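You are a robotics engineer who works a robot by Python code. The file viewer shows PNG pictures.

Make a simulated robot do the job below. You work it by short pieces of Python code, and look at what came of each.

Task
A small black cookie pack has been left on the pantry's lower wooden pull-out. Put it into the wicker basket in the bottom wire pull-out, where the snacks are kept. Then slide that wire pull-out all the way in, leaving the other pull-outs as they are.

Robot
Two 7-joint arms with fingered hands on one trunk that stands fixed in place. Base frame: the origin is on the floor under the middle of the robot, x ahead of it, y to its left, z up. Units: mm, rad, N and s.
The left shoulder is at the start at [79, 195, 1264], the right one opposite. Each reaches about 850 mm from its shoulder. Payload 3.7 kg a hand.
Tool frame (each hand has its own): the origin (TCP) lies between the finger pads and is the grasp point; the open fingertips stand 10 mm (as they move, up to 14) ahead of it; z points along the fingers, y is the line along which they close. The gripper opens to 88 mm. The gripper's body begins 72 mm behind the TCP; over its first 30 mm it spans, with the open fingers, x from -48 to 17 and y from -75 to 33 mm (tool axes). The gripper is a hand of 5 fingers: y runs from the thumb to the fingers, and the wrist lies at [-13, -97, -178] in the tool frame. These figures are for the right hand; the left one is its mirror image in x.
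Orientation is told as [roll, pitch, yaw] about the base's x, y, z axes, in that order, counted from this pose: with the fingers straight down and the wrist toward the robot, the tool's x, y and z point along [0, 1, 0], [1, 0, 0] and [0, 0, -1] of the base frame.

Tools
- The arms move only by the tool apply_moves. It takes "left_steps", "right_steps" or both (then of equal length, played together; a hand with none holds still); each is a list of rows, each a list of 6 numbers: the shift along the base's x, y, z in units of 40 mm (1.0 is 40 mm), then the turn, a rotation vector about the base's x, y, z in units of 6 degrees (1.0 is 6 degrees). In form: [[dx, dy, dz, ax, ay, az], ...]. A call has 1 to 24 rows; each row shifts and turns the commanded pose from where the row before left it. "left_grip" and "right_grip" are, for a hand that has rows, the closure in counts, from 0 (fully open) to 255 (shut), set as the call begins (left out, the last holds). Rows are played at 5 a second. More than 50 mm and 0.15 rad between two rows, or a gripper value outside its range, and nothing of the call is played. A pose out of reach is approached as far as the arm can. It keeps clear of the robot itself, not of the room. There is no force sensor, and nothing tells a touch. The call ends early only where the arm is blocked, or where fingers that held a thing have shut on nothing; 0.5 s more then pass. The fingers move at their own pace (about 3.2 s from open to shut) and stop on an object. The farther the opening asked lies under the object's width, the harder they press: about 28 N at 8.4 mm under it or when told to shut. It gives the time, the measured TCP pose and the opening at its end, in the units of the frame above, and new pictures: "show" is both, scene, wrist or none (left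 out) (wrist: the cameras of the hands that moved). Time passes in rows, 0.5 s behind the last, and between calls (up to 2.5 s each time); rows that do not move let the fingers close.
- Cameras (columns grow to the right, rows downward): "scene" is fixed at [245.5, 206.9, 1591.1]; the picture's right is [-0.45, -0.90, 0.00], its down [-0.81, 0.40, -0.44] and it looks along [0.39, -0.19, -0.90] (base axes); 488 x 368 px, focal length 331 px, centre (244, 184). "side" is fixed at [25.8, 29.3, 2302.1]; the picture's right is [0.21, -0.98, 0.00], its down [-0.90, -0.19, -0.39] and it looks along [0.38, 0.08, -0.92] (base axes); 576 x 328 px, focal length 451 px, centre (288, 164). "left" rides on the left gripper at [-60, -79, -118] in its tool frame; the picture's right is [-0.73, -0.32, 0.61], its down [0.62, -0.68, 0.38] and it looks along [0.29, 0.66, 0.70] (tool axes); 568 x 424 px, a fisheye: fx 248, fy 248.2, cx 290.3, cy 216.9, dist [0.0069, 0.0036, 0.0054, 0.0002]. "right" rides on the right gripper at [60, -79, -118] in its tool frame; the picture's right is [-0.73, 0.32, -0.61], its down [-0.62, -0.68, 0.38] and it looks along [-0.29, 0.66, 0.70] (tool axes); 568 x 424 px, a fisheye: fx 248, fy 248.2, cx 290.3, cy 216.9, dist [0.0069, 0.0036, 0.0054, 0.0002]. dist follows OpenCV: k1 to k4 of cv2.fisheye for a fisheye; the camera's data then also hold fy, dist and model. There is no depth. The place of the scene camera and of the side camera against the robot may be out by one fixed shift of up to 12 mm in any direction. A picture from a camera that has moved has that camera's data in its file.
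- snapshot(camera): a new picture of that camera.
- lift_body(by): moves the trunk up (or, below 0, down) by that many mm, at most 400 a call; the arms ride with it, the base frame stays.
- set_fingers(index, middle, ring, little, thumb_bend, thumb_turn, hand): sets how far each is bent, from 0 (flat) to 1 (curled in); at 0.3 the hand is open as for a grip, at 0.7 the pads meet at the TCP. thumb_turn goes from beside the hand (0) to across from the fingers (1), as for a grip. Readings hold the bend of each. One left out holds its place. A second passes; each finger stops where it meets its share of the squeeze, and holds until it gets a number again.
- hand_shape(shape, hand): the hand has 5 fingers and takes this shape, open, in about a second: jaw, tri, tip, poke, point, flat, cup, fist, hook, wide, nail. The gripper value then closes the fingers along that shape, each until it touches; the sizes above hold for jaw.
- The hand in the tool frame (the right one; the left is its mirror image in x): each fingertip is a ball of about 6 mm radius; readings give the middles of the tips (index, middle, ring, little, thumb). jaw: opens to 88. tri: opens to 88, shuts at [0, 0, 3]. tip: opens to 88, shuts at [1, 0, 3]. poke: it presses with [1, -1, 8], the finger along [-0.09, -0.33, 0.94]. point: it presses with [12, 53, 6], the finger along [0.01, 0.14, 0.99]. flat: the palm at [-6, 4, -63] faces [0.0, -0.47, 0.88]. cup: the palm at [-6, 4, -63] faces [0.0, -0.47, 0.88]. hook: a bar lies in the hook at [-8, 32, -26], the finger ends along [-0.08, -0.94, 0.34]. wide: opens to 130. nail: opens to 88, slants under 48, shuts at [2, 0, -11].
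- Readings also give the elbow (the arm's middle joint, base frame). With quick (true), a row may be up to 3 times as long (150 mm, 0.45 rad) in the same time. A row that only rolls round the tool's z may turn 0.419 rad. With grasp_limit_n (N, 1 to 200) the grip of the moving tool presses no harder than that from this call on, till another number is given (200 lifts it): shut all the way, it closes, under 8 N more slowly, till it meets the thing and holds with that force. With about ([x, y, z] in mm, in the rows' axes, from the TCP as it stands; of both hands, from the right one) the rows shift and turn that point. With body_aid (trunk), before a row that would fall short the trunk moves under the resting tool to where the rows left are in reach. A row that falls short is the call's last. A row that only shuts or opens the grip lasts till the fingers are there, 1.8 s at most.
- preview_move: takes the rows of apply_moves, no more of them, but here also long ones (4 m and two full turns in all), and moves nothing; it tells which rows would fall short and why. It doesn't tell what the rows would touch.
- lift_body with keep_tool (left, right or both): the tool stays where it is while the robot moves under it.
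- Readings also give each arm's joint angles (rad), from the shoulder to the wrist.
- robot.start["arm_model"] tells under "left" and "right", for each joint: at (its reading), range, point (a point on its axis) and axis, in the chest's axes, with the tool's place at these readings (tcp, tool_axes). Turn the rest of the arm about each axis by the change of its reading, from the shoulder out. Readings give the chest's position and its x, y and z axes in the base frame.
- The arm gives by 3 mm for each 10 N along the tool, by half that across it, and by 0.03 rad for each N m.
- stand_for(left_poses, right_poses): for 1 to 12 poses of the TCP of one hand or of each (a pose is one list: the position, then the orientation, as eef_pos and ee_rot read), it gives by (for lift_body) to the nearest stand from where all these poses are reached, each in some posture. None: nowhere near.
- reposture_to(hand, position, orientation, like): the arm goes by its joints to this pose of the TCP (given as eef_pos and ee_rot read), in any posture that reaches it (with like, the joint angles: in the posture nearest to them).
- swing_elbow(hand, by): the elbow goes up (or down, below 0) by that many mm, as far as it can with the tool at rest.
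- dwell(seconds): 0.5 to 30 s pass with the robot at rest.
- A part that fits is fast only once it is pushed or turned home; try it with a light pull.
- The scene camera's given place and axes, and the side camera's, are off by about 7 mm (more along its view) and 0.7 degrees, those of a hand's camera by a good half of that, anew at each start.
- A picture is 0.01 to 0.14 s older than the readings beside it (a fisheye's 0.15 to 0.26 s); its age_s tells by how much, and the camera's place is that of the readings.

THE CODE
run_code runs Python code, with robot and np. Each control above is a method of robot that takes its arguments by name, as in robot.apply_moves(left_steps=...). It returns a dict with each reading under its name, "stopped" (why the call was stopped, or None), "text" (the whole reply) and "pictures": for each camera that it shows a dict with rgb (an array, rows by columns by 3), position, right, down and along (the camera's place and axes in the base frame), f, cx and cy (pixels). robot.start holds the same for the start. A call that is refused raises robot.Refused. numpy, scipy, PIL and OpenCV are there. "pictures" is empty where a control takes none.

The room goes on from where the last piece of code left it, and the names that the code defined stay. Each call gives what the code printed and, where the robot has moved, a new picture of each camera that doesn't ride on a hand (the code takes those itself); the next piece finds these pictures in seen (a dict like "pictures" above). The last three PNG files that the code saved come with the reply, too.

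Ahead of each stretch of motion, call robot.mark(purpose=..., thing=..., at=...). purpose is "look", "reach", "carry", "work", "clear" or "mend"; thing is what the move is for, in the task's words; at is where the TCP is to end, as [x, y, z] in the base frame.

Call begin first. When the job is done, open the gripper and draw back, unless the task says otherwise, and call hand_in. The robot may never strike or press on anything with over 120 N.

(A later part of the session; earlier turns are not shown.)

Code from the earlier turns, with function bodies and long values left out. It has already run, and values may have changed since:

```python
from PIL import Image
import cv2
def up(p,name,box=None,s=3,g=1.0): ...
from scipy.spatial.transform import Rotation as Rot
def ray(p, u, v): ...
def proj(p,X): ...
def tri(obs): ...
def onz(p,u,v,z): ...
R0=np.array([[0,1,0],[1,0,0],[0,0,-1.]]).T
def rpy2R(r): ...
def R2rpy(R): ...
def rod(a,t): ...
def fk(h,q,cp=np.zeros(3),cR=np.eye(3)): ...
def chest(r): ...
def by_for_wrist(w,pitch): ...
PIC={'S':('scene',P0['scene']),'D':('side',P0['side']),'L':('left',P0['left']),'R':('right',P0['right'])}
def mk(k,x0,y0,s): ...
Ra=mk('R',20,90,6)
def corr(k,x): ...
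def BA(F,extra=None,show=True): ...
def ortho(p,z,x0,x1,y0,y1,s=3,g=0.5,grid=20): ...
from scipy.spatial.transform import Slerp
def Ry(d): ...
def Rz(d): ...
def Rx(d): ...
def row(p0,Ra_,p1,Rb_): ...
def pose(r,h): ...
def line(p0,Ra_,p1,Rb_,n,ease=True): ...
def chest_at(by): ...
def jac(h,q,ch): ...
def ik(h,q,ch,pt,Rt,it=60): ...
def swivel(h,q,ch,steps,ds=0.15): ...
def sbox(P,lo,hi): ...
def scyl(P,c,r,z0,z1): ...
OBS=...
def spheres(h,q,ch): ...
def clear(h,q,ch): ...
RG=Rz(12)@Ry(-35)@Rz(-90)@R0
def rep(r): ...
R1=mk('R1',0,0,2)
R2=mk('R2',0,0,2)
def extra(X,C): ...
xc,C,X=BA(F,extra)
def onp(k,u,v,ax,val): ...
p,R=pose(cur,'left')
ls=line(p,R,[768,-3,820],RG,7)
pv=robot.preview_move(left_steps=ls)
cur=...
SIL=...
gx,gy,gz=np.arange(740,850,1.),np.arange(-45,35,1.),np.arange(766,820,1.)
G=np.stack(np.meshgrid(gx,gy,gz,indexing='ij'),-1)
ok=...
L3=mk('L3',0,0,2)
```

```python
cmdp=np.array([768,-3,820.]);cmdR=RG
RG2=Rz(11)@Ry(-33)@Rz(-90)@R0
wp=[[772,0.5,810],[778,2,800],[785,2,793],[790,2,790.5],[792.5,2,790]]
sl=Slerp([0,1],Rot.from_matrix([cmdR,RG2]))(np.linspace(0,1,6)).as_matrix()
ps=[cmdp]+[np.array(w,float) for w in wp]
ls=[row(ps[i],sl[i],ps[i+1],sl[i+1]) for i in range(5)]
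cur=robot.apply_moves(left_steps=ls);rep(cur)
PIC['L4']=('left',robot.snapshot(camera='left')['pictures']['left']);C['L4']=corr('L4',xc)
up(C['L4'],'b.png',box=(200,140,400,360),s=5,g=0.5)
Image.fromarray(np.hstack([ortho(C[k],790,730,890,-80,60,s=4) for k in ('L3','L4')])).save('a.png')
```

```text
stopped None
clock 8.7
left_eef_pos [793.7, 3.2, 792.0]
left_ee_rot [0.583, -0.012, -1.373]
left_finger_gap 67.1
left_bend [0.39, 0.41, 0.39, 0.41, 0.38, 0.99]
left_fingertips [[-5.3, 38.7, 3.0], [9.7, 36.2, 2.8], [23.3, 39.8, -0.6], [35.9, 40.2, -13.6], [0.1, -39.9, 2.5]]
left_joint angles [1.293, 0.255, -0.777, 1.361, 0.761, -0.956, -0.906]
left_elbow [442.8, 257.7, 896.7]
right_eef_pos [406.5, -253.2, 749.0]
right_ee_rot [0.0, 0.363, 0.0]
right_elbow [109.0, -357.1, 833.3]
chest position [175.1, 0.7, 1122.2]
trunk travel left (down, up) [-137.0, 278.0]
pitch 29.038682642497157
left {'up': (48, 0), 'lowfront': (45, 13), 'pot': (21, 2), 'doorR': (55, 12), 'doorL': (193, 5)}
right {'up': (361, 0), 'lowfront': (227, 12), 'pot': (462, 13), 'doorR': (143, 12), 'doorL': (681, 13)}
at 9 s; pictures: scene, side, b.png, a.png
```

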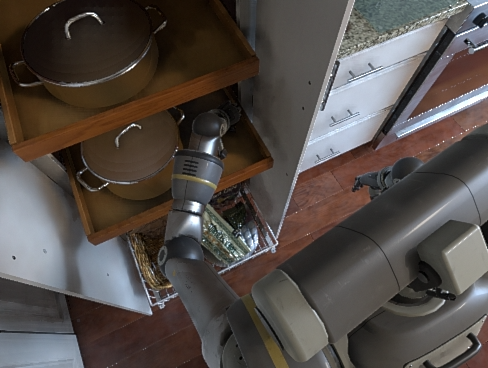

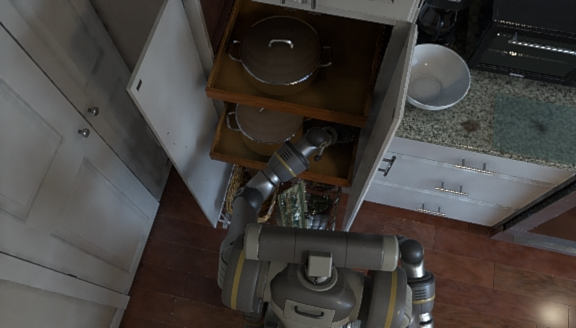

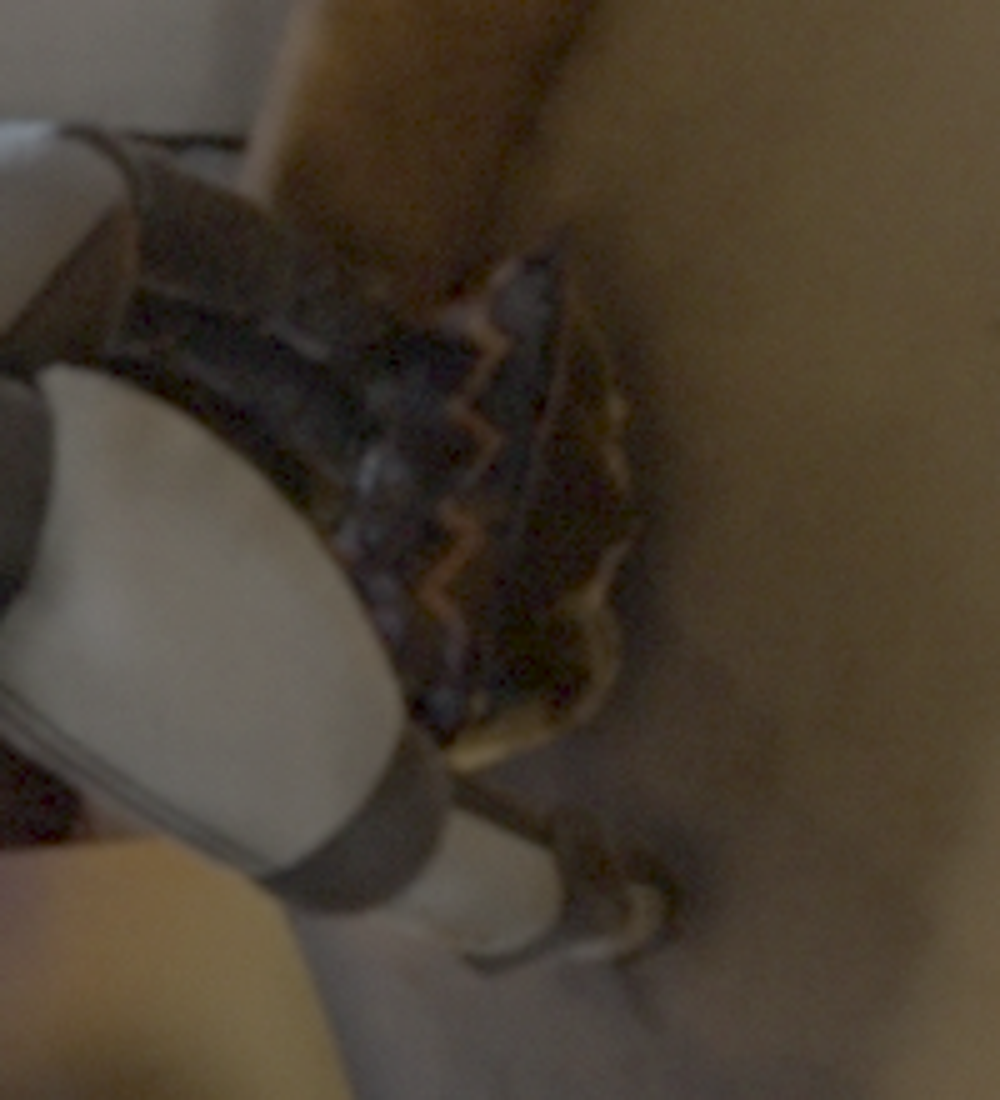

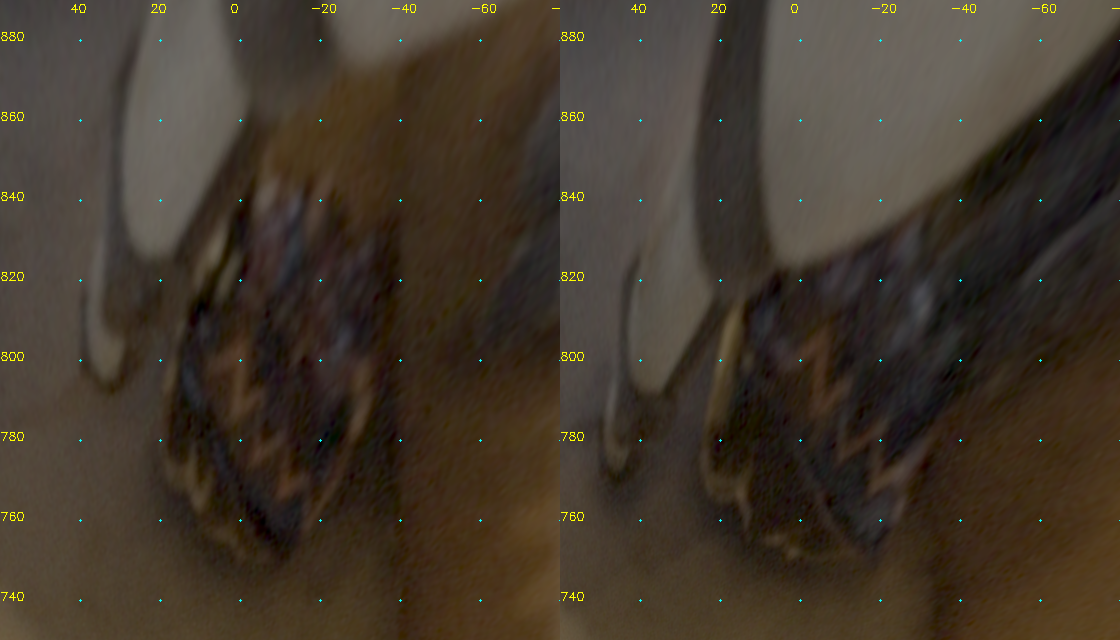

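```python
a=mk('L3',220,140,6);b=mk('L4',200,140,5)
for nm,o in dict(tip=[a(733,555),b(558,252)],z1=[a(672,640),b(503,343)],z2=[a(622,700),b(455,405)],z3=[a(660,733),b(495,442)],z4=[a(597,778),b(447,515)],z5=[a(622,812),b(472,543)],z6=[a(568,850),b(428,590)],y1=[a(700,800),b(560,607)],y2=[a(745,795),b(600,595)],y3=[a(768,660),b(620,410)]).items():
    print(nm,*tri([(C[k],u,v) for k,u,v in o]))
for o in [b(575,30),b(520,140)]: print(onp(*o,1,-50.5))
imgs=[robot.snapshot(camera='left')['pictures']['left']['rgb'].astype(float) for _ in range(8)]
m=np.mean(imgs,0)[170:350,240:350];m=np.clip((m/70)**0.6,0,1)*255
Image.fromarray(m.astype(np.uint8)).resize((770,1260),Image.BICUBIC).save('a.png')
```

```text
tip [735.19  -3.12 802.25] [array([-0.1,  0.1]), array([ 0.1, -0.1])]
z1 [743.95   0.21 805.35] [array([ 0.4, -0.2]), array([-0.4,  0.3])]
z2 [749.71   2.9  808.83] [array([ 0.6, -0.5]), array([-0.8,  0.6])]
z3 [750.39   6.52 805.66] [array([ 0.6, -0.4]), array([-0.8,  0.6])]
z4 [769.35   3.11 802.6 ] [array([ 0.4, -0.3]), array([-0.5,  0.4])]
z5 [766.71   8.1  802.38] [array([ 0.7, -0.6]), array([-0.9,  0.7])]
z6 [778.89   7.25 802.94] [array([ 0.9, -0.8]), array([-1.1,  0.9])]
y1 [803.72  -2.07 770.19] [array([-1.5,  1.9]), array([ 1.9, -2.2])]
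y2 [793.83   1.43 769.87] [array([-1.5,  1.7]), array([ 1.9, -2. ])]
y3 [759.52  -3.15 783.7 ] [array([-0.3,  0.2]), array([ 0.3, -0.2])]
[746.01 -50.5  778.75]
[765.17 -50.5  778.6 ]
at 9 s; pictures: a.png
```

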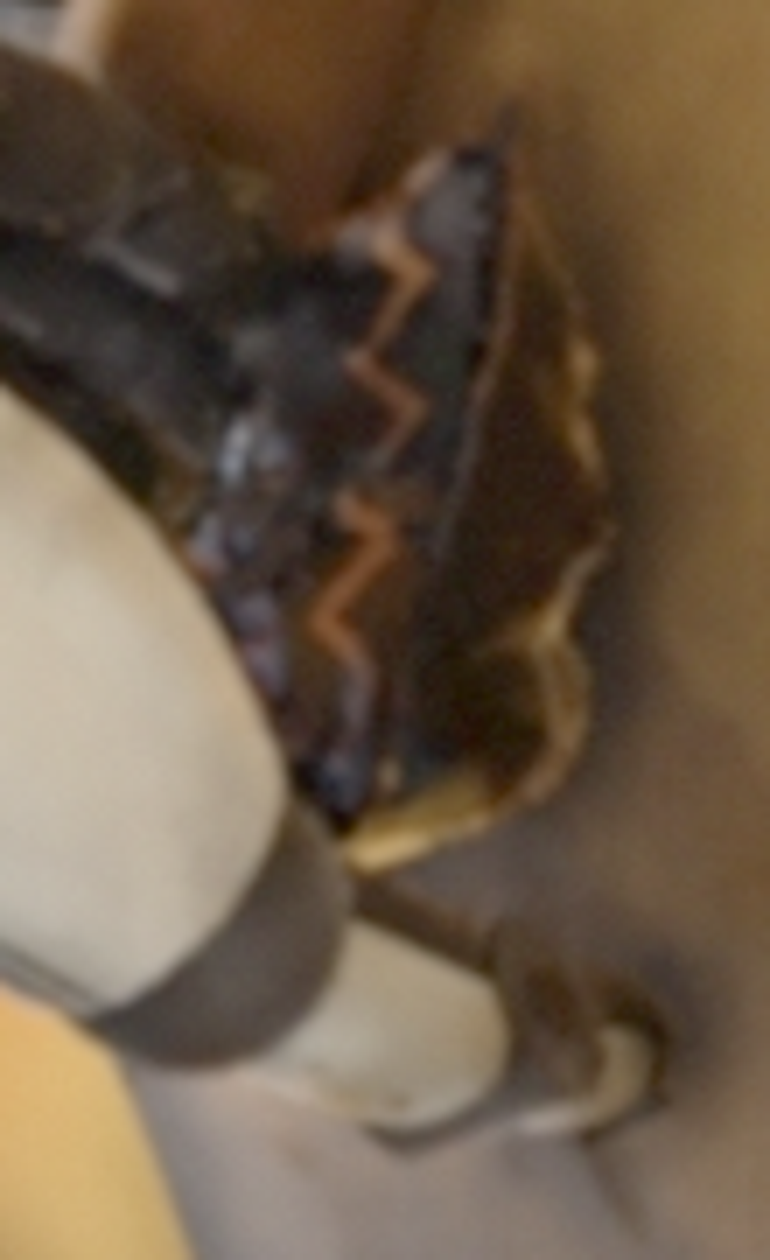

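```python
ls=[[0,0,0,0,0,0],[0,-1/40,0,0,0,0],[0,-1.5/40,0,0,0,0],[0,-1.5/40,0,0,0,0],[0,-1/40,0,0,0,0],[0]*6,[0]*6]
cur=robot.apply_moves(left_steps=ls,left_grip=255,grasp_limit_n=10);rep(cur)
def snapL(name,box=(220,170,360,350),n=6,mx=None):
    ps=[robot.snapshot(camera='left')['pictures']['left'] for _ in range(n)]
    p=dict(ps[-1]);p['rgb']=np.mean([q['rgb'].astype(float) for q in ps],0)
    PIC[name]=('left',p);C[name]=corr(name,xc)
    m=p['rgb'][box[1]:box[3],box[0]:box[2]];m=np.clip((m/(mx or np.percentile(m,99.5)))**0.6,0,1)*255
    Image.fromarray(m.astype(np.uint8)).resize((m.shape[1]*6,m.shape[0]*6),Image.BICUBIC).save('a.png')
snapL('L5')
```

```text
stopped None
clock 15.0
left_eef_pos [794.1, -1.3, 791.4]
left_ee_rot [0.581, -0.002, -1.372]
left_finger_gap 0.0
left_bend [0.69, 0.7, 0.72, 0.72, 0.66, 1.0]
left_fingertips [[-4.7, 2.4, 4.4], [9.7, 2.0, 4.8], [22.9, -1.8, 0.4], [36.7, 0.1, -10.3], [-0.2, -13.6, 2.5]]
left_joint angles [1.3, 0.241, -0.782, 1.353, 0.744, -0.962, -0.894]
left_elbow [443.5, 254.4, 899.0]
right_eef_pos [406.9, -253.3, 749.3]
right_ee_rot [0.0, 0.363, 0.0]
right_elbow [109.8, -360.7, 832.5]
chest position [175.4, 0.4, 1122.1]
trunk travel left (down, up) [-137.0, 278.0]
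pitch 29.06489953453981
left {'up': (47, 0), 'lowfront': (46, 13), 'pot': (24, 2), 'doorR': (48, 12), 'doorL': (197, 5)}
right {'up': (360, 0), 'lowfront': (227, 12), 'pot': (462, 13), 'doorR': (143, 12), 'doorL': (682, 13)}
at 15 s; pictures: scene, side, a.png
```

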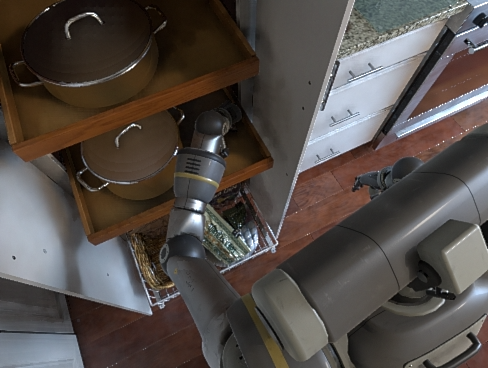

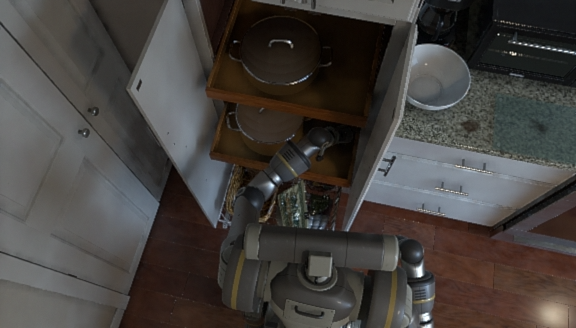

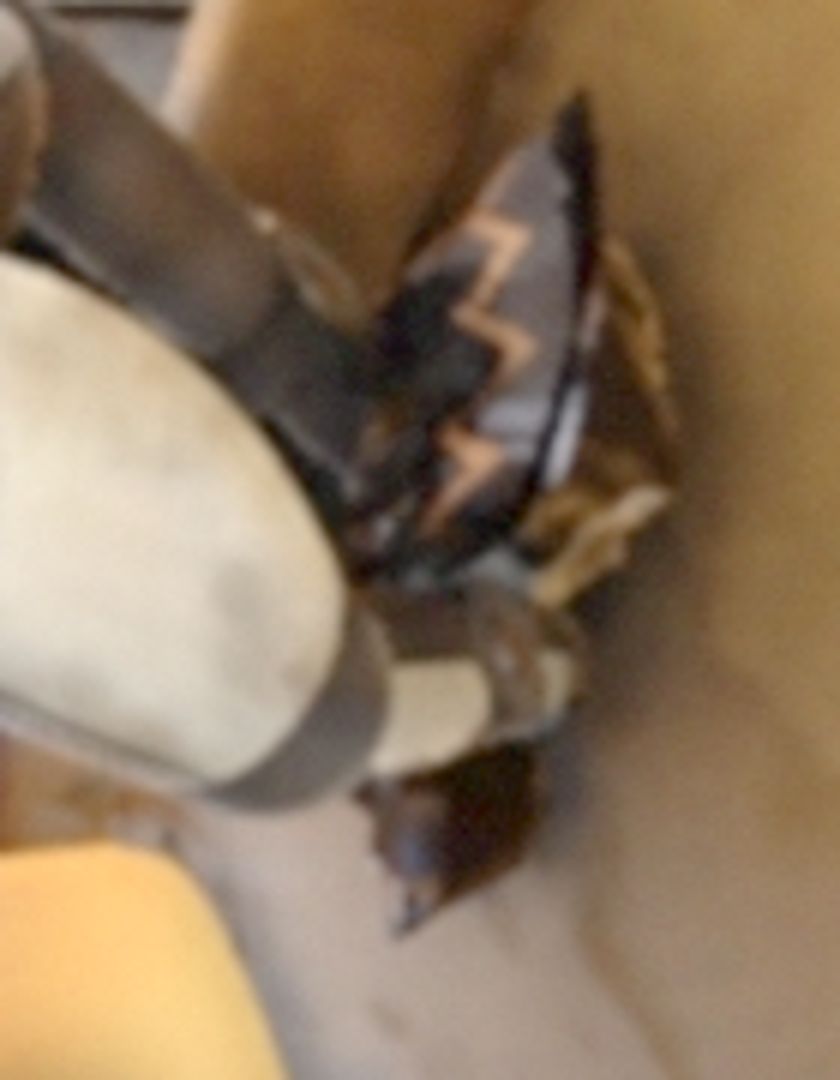

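```python
print(cur['text'][:600])
robot.mark(purpose='carry',thing='small black cookie pack to the wicker basket',at=[610,335,275])
ls=[[-2/40,0,6/40,0,0,0],[-5/40,0,9/40,0,0,0],[-9/40,0,10/40,0,0,0],[-14/40,1/40,10/40,0,0,0],[-14/40,1/40,7/40,0,0,0]]
cur=robot.apply_moves(left_steps=ls);rep(cur)
snapL('L6');up(C['L6'],'b.png',s=2,g=0.55)
```

```text
clock: 15.0
left_eef_pos: [794.1, -1.3, 791.4]
left_ee_rot: [0.581, -0.002, -1.372]
left_finger_gap: 0.0
left_shape: jaw
left_bend: [0.69, 0.7, 0.72, 0.72, 0.66, 1.0]
left_fingertips: [[-4.7, 2.4, 4.4], [9.7, 2.0, 4.8], [22.9, -1.8, 0.4], [36.7, 0.1, -10.3], [-0.2, -13.6, 2.5]]
left_joint angles: [1.3, 0.241, -0.782, 1.353, 0.744, -0.962, -0.894]
left_elbow: [443.5, 254.4, 899.0]
right_eef_pos: [406.9, -253.3, 749.3]
right_ee_rot: [0.0, 0.363, 0.0]
right_finger_gap: 87.8
right_shape: jaw
right_bend: [0.3, 0.3, 0.3, 0.3, 0.3, 0.97]
right_fingertips: [[4.4, 48.2, 2.7], [-9.0, 50.3, 2.7], [-23.0,
stopped None
clock 16.6
left_eef_pos [749.7, -0.7, 832.2]
left_ee_rot [0.582, -0.002, -1.37]
left_finger_gap 0.0
left_bend [0.69, 0.71, 0.72, 0.72, 0.7, 1.0]
left_fingertips [[-4.9, 3.1, 5.1], [9.3, 1.7, 5.7], [22.9, -1.8, 0.4], [36.7, 0.1, -10.3], [-0.1, -14.2, 4.3]]
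left_joint angles [1.262, 0.312, -0.77, 1.627, 0.693, -1.117, -0.747]
left_elbow [431.2, 278.2, 891.5]
right_eef_pos [406.8, -253.2, 750.0]
right_ee_rot [0.0, 0.363, 0.0]
right_elbow [109.8, -360.7, 832.5]
chest position [175.0, 0.3, 1122.7]
trunk travel left (down, up) [-137.0, 278.0]
pitch 29.09768002913373
left {'up': (42, 0), 'lowfront': (78, 13), 'pot': (52, 2), 'doorR': (50, 12), 'doorL': (177, 5)}
right {'up': (361, 0), 'lowfront': (227, 12), 'pot': (462, 13), 'doorR': (143, 12), 'doorL': (682, 13)}
at 17 s; pictures: scene, side, a.png, b.png
```

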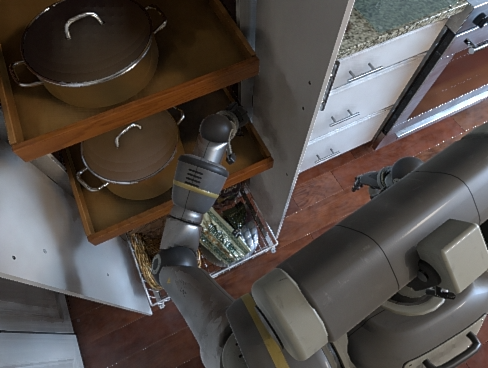

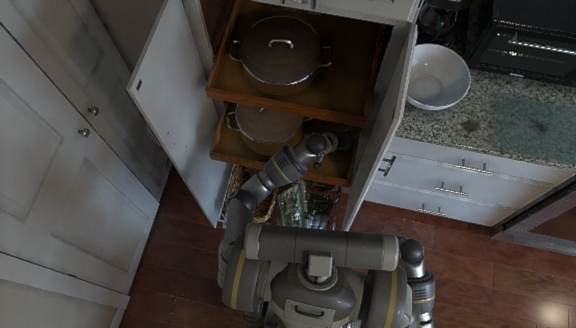

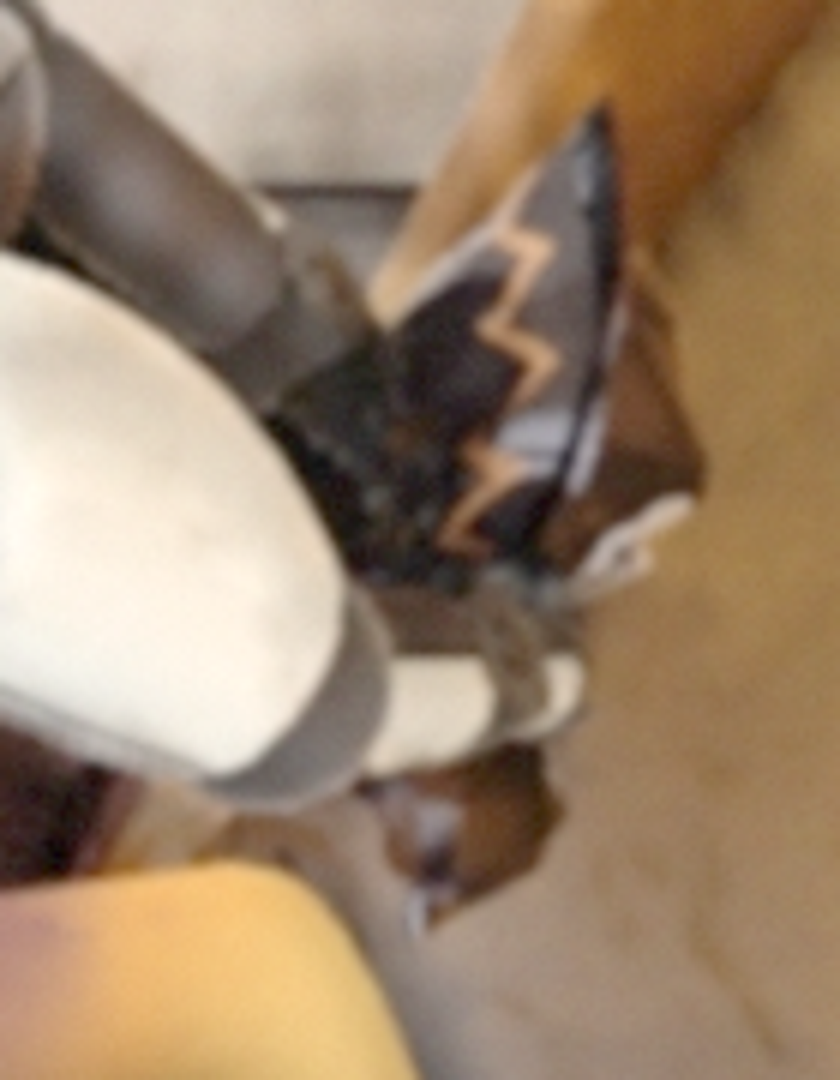

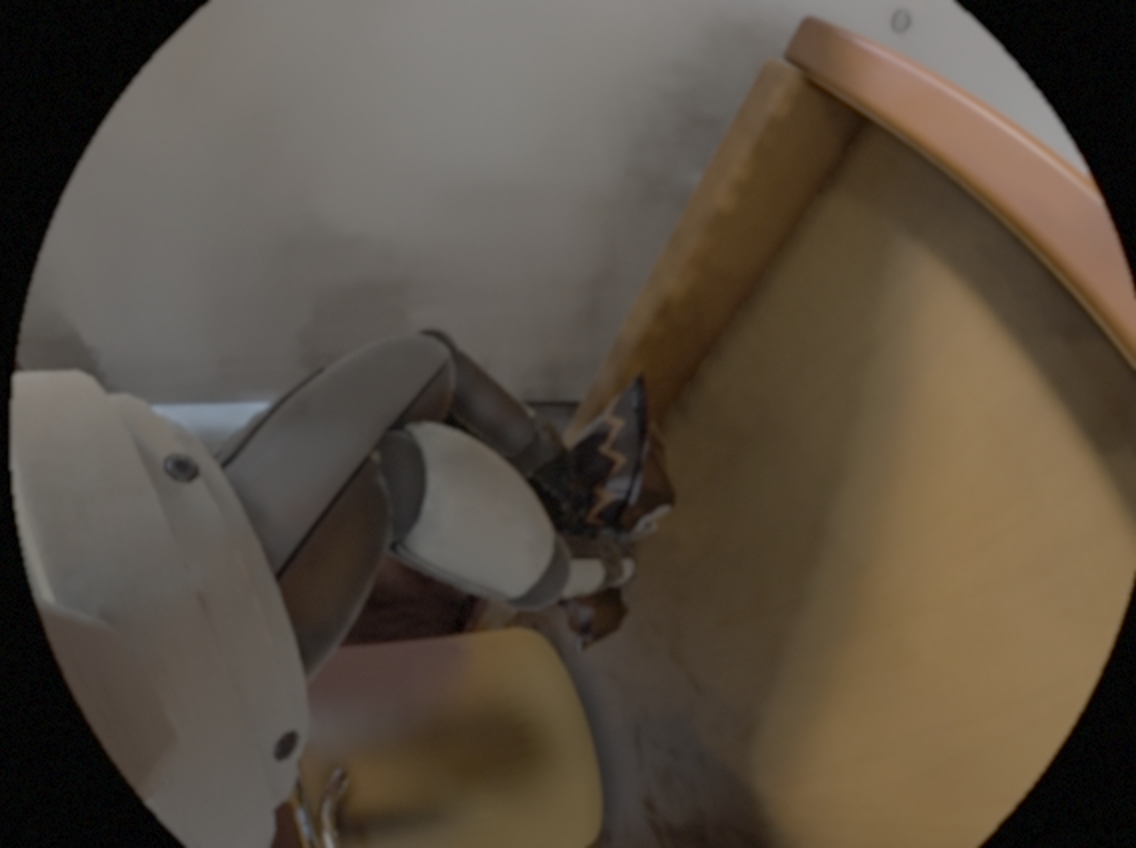

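```python
rows=[]
for z in [310,335,360]:
    rows.append(np.hstack([ortho(C[k],z,450,900,180,480,s=1.1,grid=50,g=0.6) for k in ['S','L','R','R2']]))
Image.fromarray(np.vstack(rows)).save('a.png')
up(C['R2'],'b.png',box=(35,0,245,195),s=6,g=0.6)
for nm,o in dict(paperL=[Ra(447,215),R1(141,204)],paperR=[Ra(728,385),R1(219,247),R2(328,20)]).items(): print(nm,*tri([(C[k],u,v) for k,u,v in o]))
```

```text
paperL [764.22 476.56 380.65] [array([ 0.1, -0.2]), array([-0.2,  0.2])]
paperR [779.   247.57 430.93] [array([-0.3, -0.9]), array([0.3, 1.6]), array([-0., -1.])]
at 17 s; pictures: a.png, b.png
```

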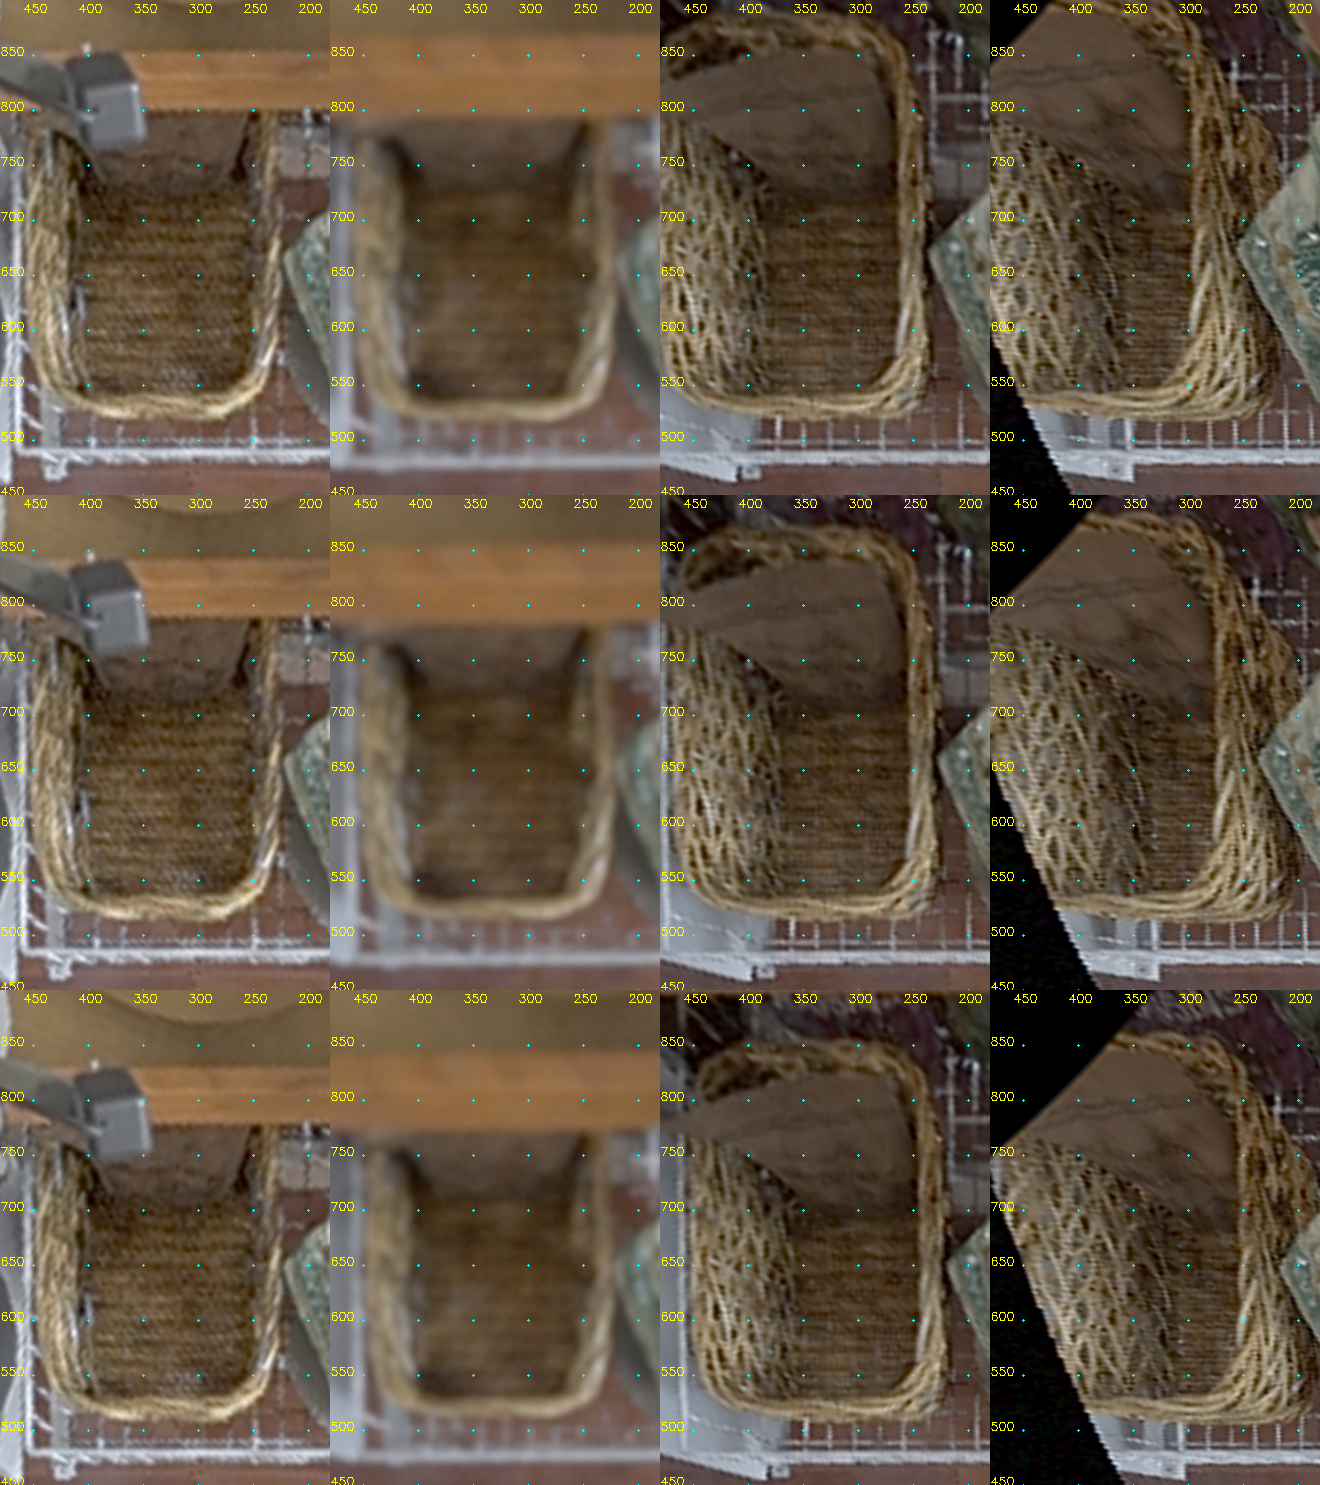

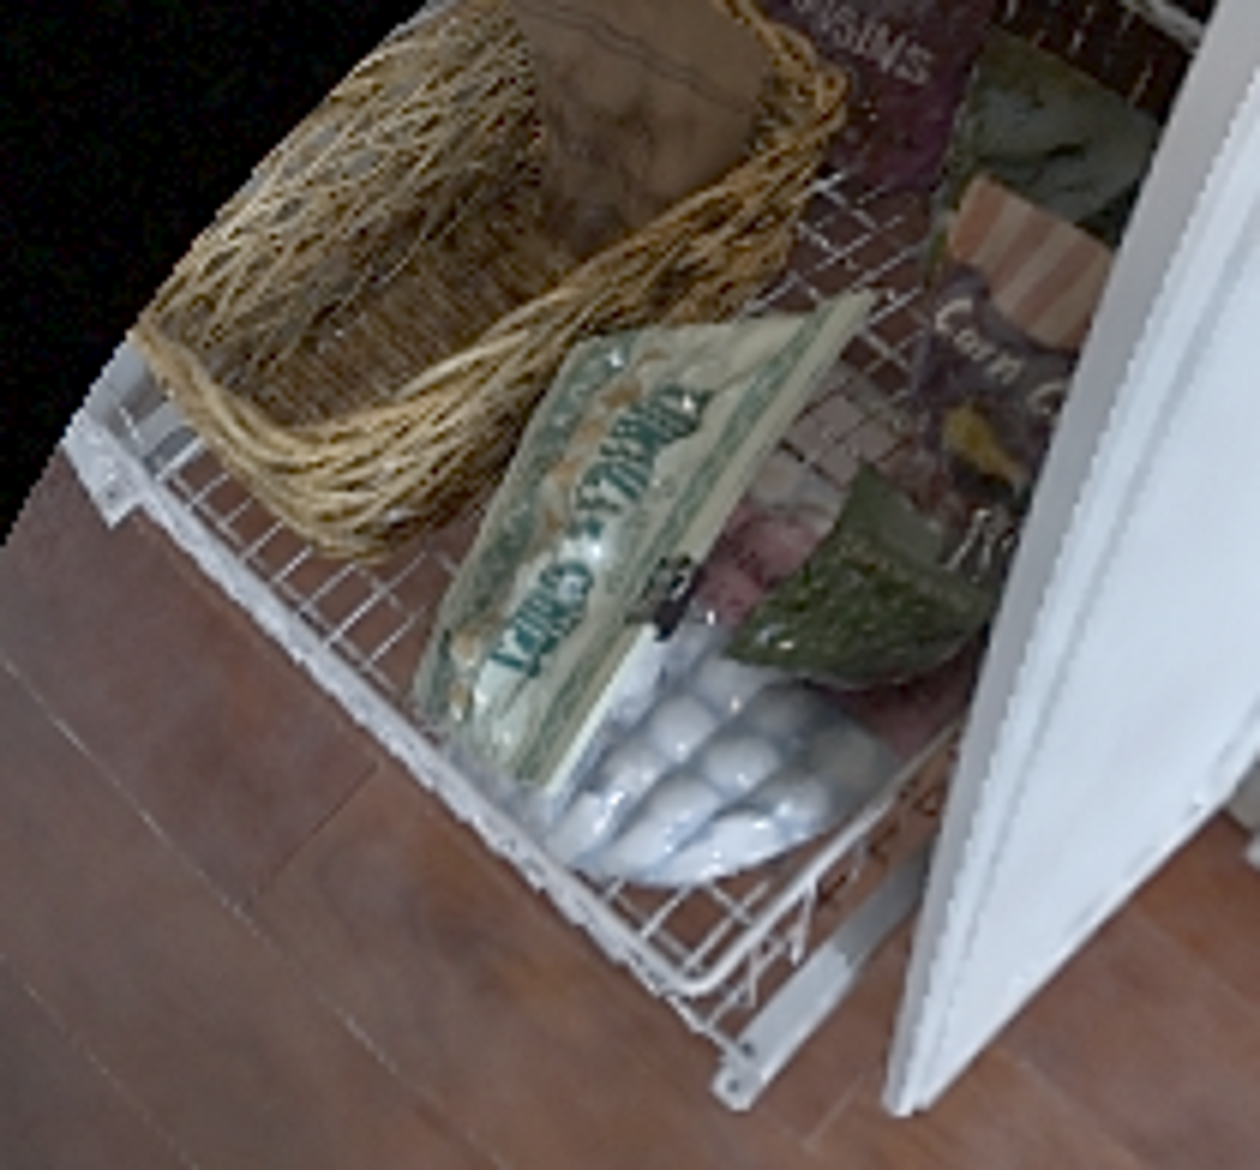

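```python
from scipy.interpolate import PchipInterpolator, CubicSpline
OBS['lowfront']=lambda P:np.minimum(sbox(P,[606,-65,758],[624,460,811]),sbox(P,[606,-65,758],[1200,460,779]))
OBS['pot']=lambda P:np.minimum(scyl(P,[777,264],124,770,905),scyl(P,[822,145],48,872,888))
def Rp(yaw,tilt,pitch=0): return Ry(pitch)@Rz(yaw+90)@Ry(-tilt)@Rz(-90)@R0
def spline(W,step=32,ang=6.5):
    W=np.array(W,float)
    d=np.maximum(np.linalg.norm(np.diff(W[:,:3],axis=0),axis=1)/step,np.linalg.norm(np.diff(W[:,3:],axis=0),axis=1)/ang)
    s=np.r_[0,np.cumsum(d)];cs=CubicSpline(s,W,bc_type='natural')
    n=int(np.ceil(s[-1]))+2;v=np.ones(n);v[0]=v[-1]=0.4;v[1]=v[-2]=0.75
    t=np.r_[0,np.cumsum(v)];Q=cs(t/t[-1]*s[-1])
    return [(q[:3],Rp(*q[3:])) for q in Q]
def rows_of(T): return [row(*T[i],*T[i+1]) for i in range(len(T)-1)]
def sim(T,q,ch,every=1):
    for i,(p,R) in enumerate(T):
        q,e=ik('left',q,ch,p,R)
        if i%every==0 or i==len(T)-1: print(i,p.round(),q,fk('left',q,*ch)[2][3].round(),round(e,3),{k:v for k,v in clear('left',q,ch).items() if v[0]<70})
    return q
p,R=pose(cur,'left')
W=[list(p)+[-78.5,33.3,0],[660,8,858,-78,27,0],[570,35,862,-74,13,0],[520,90,822,-62,3,3],[508,175,735,-42,0,5],[545,275,635,-20,0,3],[612,338,570,-5,0,0]]
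T=spline(W,step=38,ang=7.5);ls=rows_of(T);print(len(ls),np.linalg.norm(np.array(ls)[:,:3],axis=1).max()*40,np.linalg.norm(np.array(ls)[:,3:],axis=1).max()*6/57.3)
q=sim(T,cur['left_joint angles'],chest(cur))
print(robot.preview_move(left_steps=ls)['text'])
```

```text
20 36.76943153182468 0.13350369889495445
0 [750.  -1. 832.] [ 1.26  0.31 -0.77  1.62  0.69 -1.12 -0.75] [430. 277. 893.] 0.0 {'up': (41, 0), 'lowfront': (68, 13), 'pot': (54, 2), 'doorR': (49, 12)}
1 [736.   0. 837.] [ 1.25  0.33 -0.77  1.68  0.69 -1.15 -0.71] [426. 282. 890.] 0.001 {'up': (49, 0), 'pot': (61, 2), 'doorR': (51, 12)}
2 [711.   2. 844.] [ 1.22  0.35 -0.76  1.79  0.69 -1.22 -0.66] [419. 291. 886.] 0.0 {'up': (60, 10), 'doorR': (53, 12)}
3 [677.   6. 854.] [ 1.19  0.39 -0.74  1.91  0.7  -1.3  -0.58] [409. 302. 882.] 0.0 {'doorR': (57, 12)}
4 [641.  11. 862.] [ 1.16  0.41 -0.72  2.03  0.74 -1.39 -0.5 ] [401. 311. 879.] 0.0 {'doorR': (63, 12)}
5 [606.  19. 866.] [ 1.13  0.44 -0.69  2.13  0.8  -1.47 -0.41] [390. 321. 875.] 0.0 {}
6 [573.  33. 863.] [ 1.07  0.48 -0.65  2.21  0.86 -1.53 -0.32] [375. 333. 869.] 0.0 {}
7 [547.  53. 851.] [ 0.99  0.53 -0.59  2.26  0.91 -1.55 -0.23] [351. 350. 863.] 0.0 {}
8 [527.  78. 833.] [ 0.88  0.6  -0.52  2.3   0.94 -1.53 -0.17] [320. 370. 859.] 0.0 {}
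9 [514. 103. 810.] [ 0.76  0.66 -0.46  2.31  0.94 -1.48 -0.12] [287. 389. 858.] 0.0 {}
10 [508. 128. 785.] [ 0.64  0.71 -0.4   2.3   0.91 -1.4  -0.09] [255. 404. 860.] 0.0 {'lowfront': (60, 12)}
11 [506. 153. 759.] [ 0.54  0.75 -0.34  2.27  0.86 -1.32 -0.08] [228. 414. 863.] 0.0 {'lowfront': (50, 12)}
12 [508. 178. 732.] [ 0.44  0.76 -0.29  2.23  0.81 -1.23 -0.06] [206. 419. 865.] 0.0 {'lowfront': (45, 12)}
13 [513. 203. 707.] [ 0.37  0.76 -0.25  2.17  0.77 -1.15 -0.05] [188. 420. 866.] 0.0 {'lowfront': (41, 12)}
14 [520. 228. 682.] [ 0.33  0.75 -0.21  2.09  0.72 -1.07 -0.04] [177. 417. 864.] 0.0 {'lowfront': (34, 12)}
15 [531. 252. 658.] [ 0.31  0.72 -0.19  2.    0.69 -1.   -0.03] [171. 412. 859.] 0.0 {'lowfront': (30, 12)}
16 [545. 275. 635.] [ 0.32  0.69 -0.17  1.89  0.65 -0.94 -0.02] [173. 403. 852.] 0.0 {'lowfront': (33, 12)}
17 [564. 296. 613.] [ 0.36  0.65 -0.16  1.78  0.62 -0.88 -0.02] [181. 393. 844.] 0.0 {'lowfront': (39, 11)}
18 [585. 316. 593.] [ 0.41  0.61 -0.16  1.64  0.59 -0.82 -0.01] [196. 381. 835.] 0.0 {'lowfront': (43, 11)}
19 [603. 330. 578.] [ 0.46  0.57 -0.15  1.53  0.57 -0.78 -0.01] [210. 371. 830.] 0.0 {'lowfront': (41, 10)}
20 [612. 338. 570.] [ 0.49  0.55 -0.15  1.47  0.56 -0.75 -0.01] [218. 366. 827.] 0.0 {'lowfront': (41, 10)}
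every row is in reach
left fingertips at the last pose, as now bent (base frame): [[614.0, 332.0, 565.0], [615.0, 346.0, 564.0], [612.0, 361.0, 569.0], [615.0, 373.0, 579.0], [598.0, 339.0, 565.0]]
at 17 s; pictures: scene, side
```

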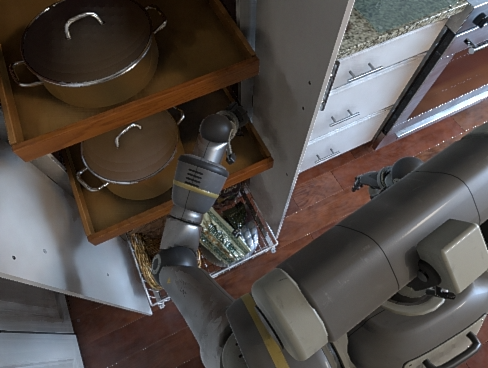

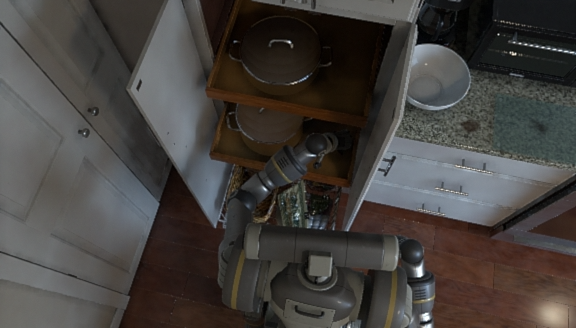

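```python
cur=robot.apply_moves(left_steps=ls);rep(cur)
snapL('L7');up(C['L7'],'b.png',s=2,g=0.6)
PIC['R7']=('right',robot.snapshot(camera='right')['pictures']['right']);C['R7']=corr('R7',xc)
```

```text
stopped None
clock 21.1
left_eef_pos [613.1, 336.1, 568.3]
left_ee_rot [-0.004, -0.001, -0.091]
left_finger_gap 0.0
left_bend [0.69, 0.71, 0.72, 0.72, 0.7, 1.0]
left_fingertips [[-4.8, 1.6, 3.2], [9.0, 1.1, 5.1], [22.9, -1.8, 0.4], [36.7, 0.1, -10.3], [0.8, -13.9, 3.8]]
left_joint angles [0.497, 0.571, -0.171, 1.47, 0.578, -0.737, -0.005]
left_elbow [219.8, 369.9, 829.8]
right_eef_pos [406.7, -253.2, 749.9]
right_ee_rot [0.0, 0.363, 0.0]
right_elbow [109.8, -360.7, 832.5]
chest position [175.3, 0.4, 1122.4]
trunk travel left (down, up) [-137.0, 278.0]
pitch 29.150150546432865
left {'up': (305, 0), 'lowfront': (42, 10), 'pot': (97, 11), 'doorR': (362, 13), 'doorL': (96, 2)}
right {'up': (361, 0), 'lowfront': (225, 12), 'pot': (463, 13), 'doorR': (143, 12), 'doorL': (681, 13)}
at 22 s; pictures: scene, side, a.png, b.png
```

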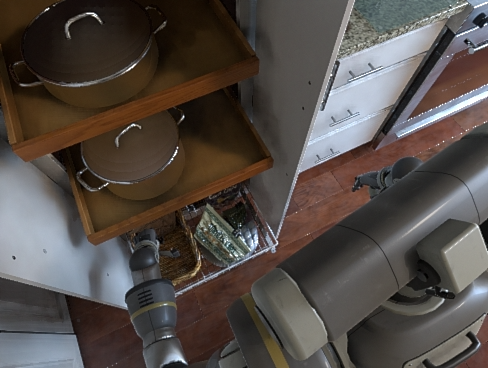

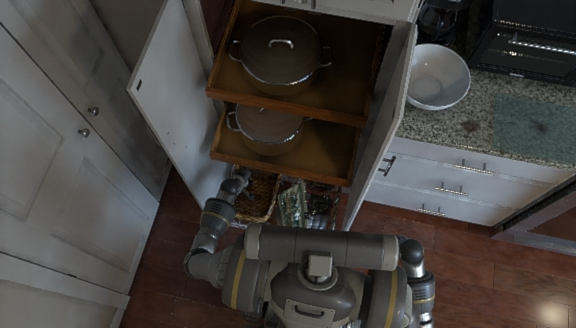

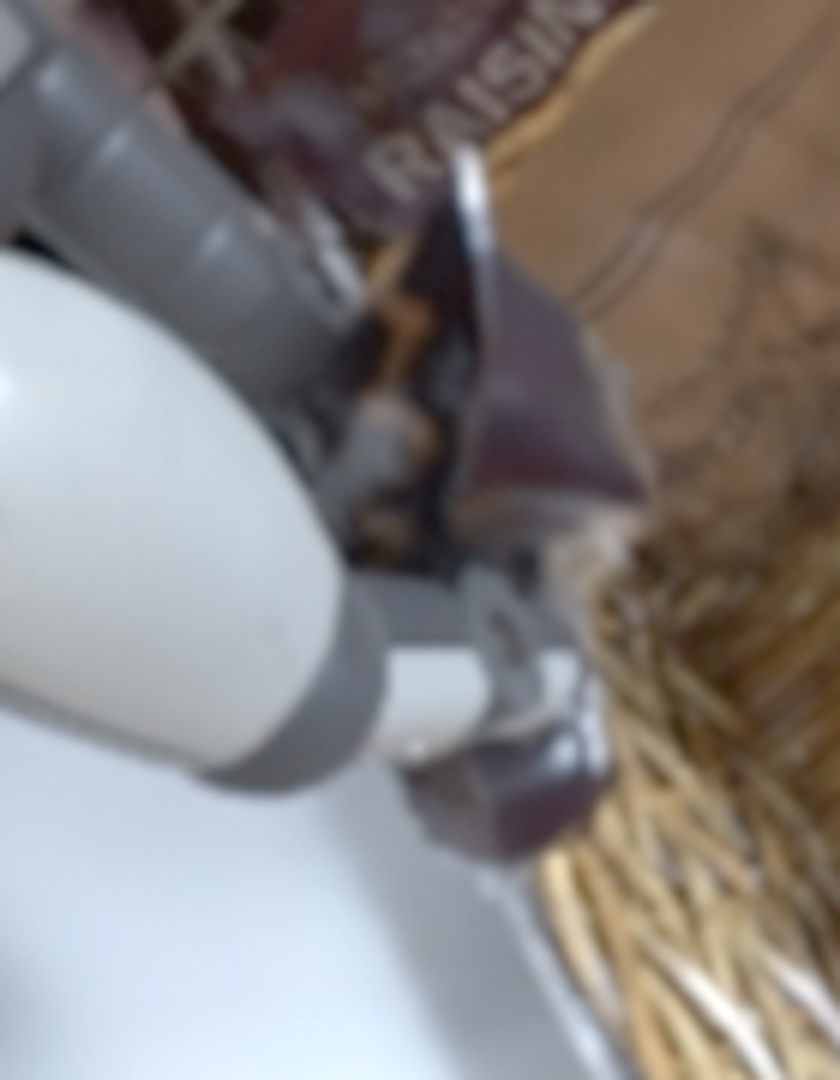

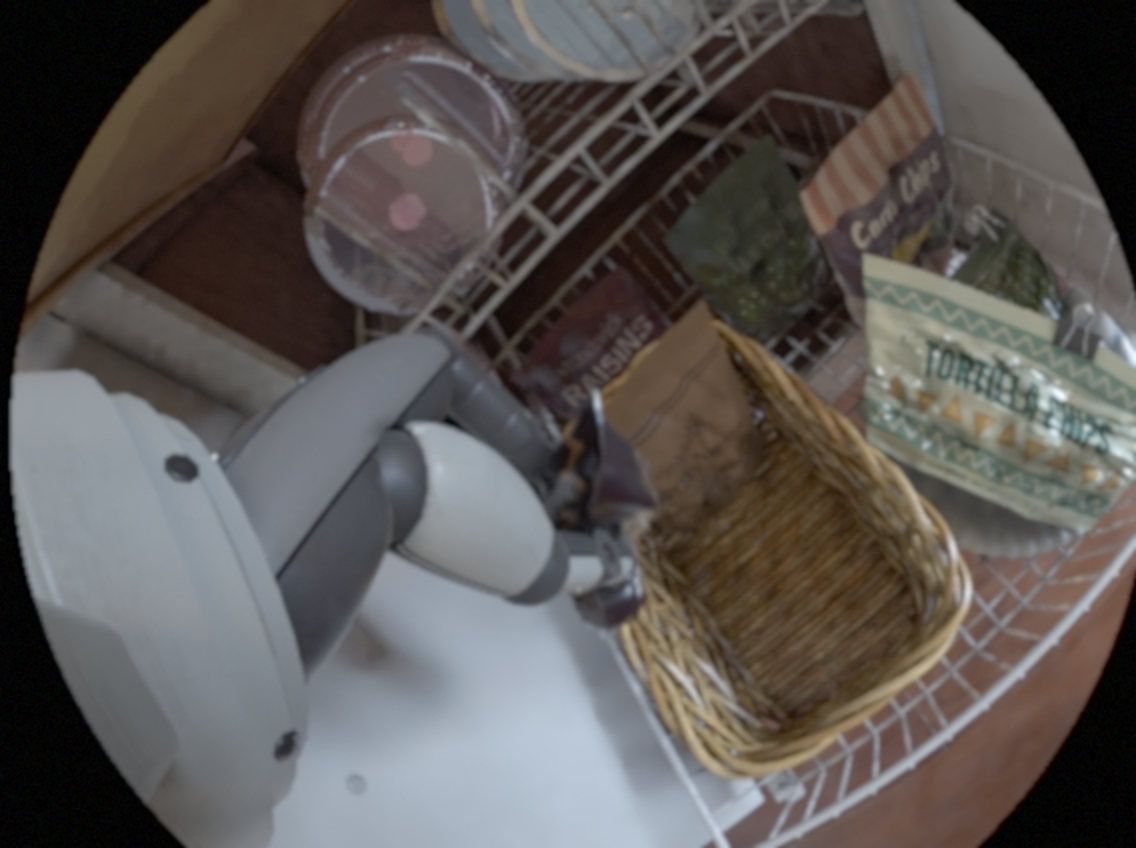

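```python
SEEN7=dict(seen)
cur=robot.lift_body(by=-136);rep(cur)
snapL('L8');up(C['L8'],'b.png',s=2,g=0.6)
PIC['R8']=('right',robot.snapshot(camera='right')['pictures']['right']);C['R8']=corr('R8',xc);up(C['R8'],'c.png',s=2,g=0.6)
```

```text
stopped None
clock 24.1
left_eef_pos [612.0, 339.0, 434.9]
left_ee_rot [-0.006, -0.005, -0.09]
left_finger_gap 0.0
left_bend [0.7, 0.71, 0.72, 0.72, 0.7, 1.0]
left_fingertips [[-4.8, 1.6, 3.2], [9.0, 1.1, 5.1], [22.9, -1.8, 0.4], [36.7, 0.1, -10.3], [2.1, -13.7, 3.8]]
left_joint angles [0.604, 0.654, -0.094, 1.731, 0.518, -0.677, 0.133]
left_elbow [226.4, 394.0, 708.4]
right_eef_pos [331.8, -254.7, 554.3]
right_ee_rot [0.0, 0.772, -0.001]
right_elbow [98.5, -372.1, 759.9]
chest position [269.3, -0.5, 987.4]
trunk travel left (down, up) [-1.0, 414.0]
pitch 52.93953860958727
left {'up': (379, 6), 'lowfront': (133, 0), 'pot': (182, 0), 'doorR': (336, 6), 'doorL': (87, 2)}
right {'up': (398, 6), 'lowfront': (259, 0), 'pot': (477, 13), 'doorR': (176, 0), 'doorL': (670, 6)}
at 24 s; pictures: scene, side, a.png, b.png, c.png
```

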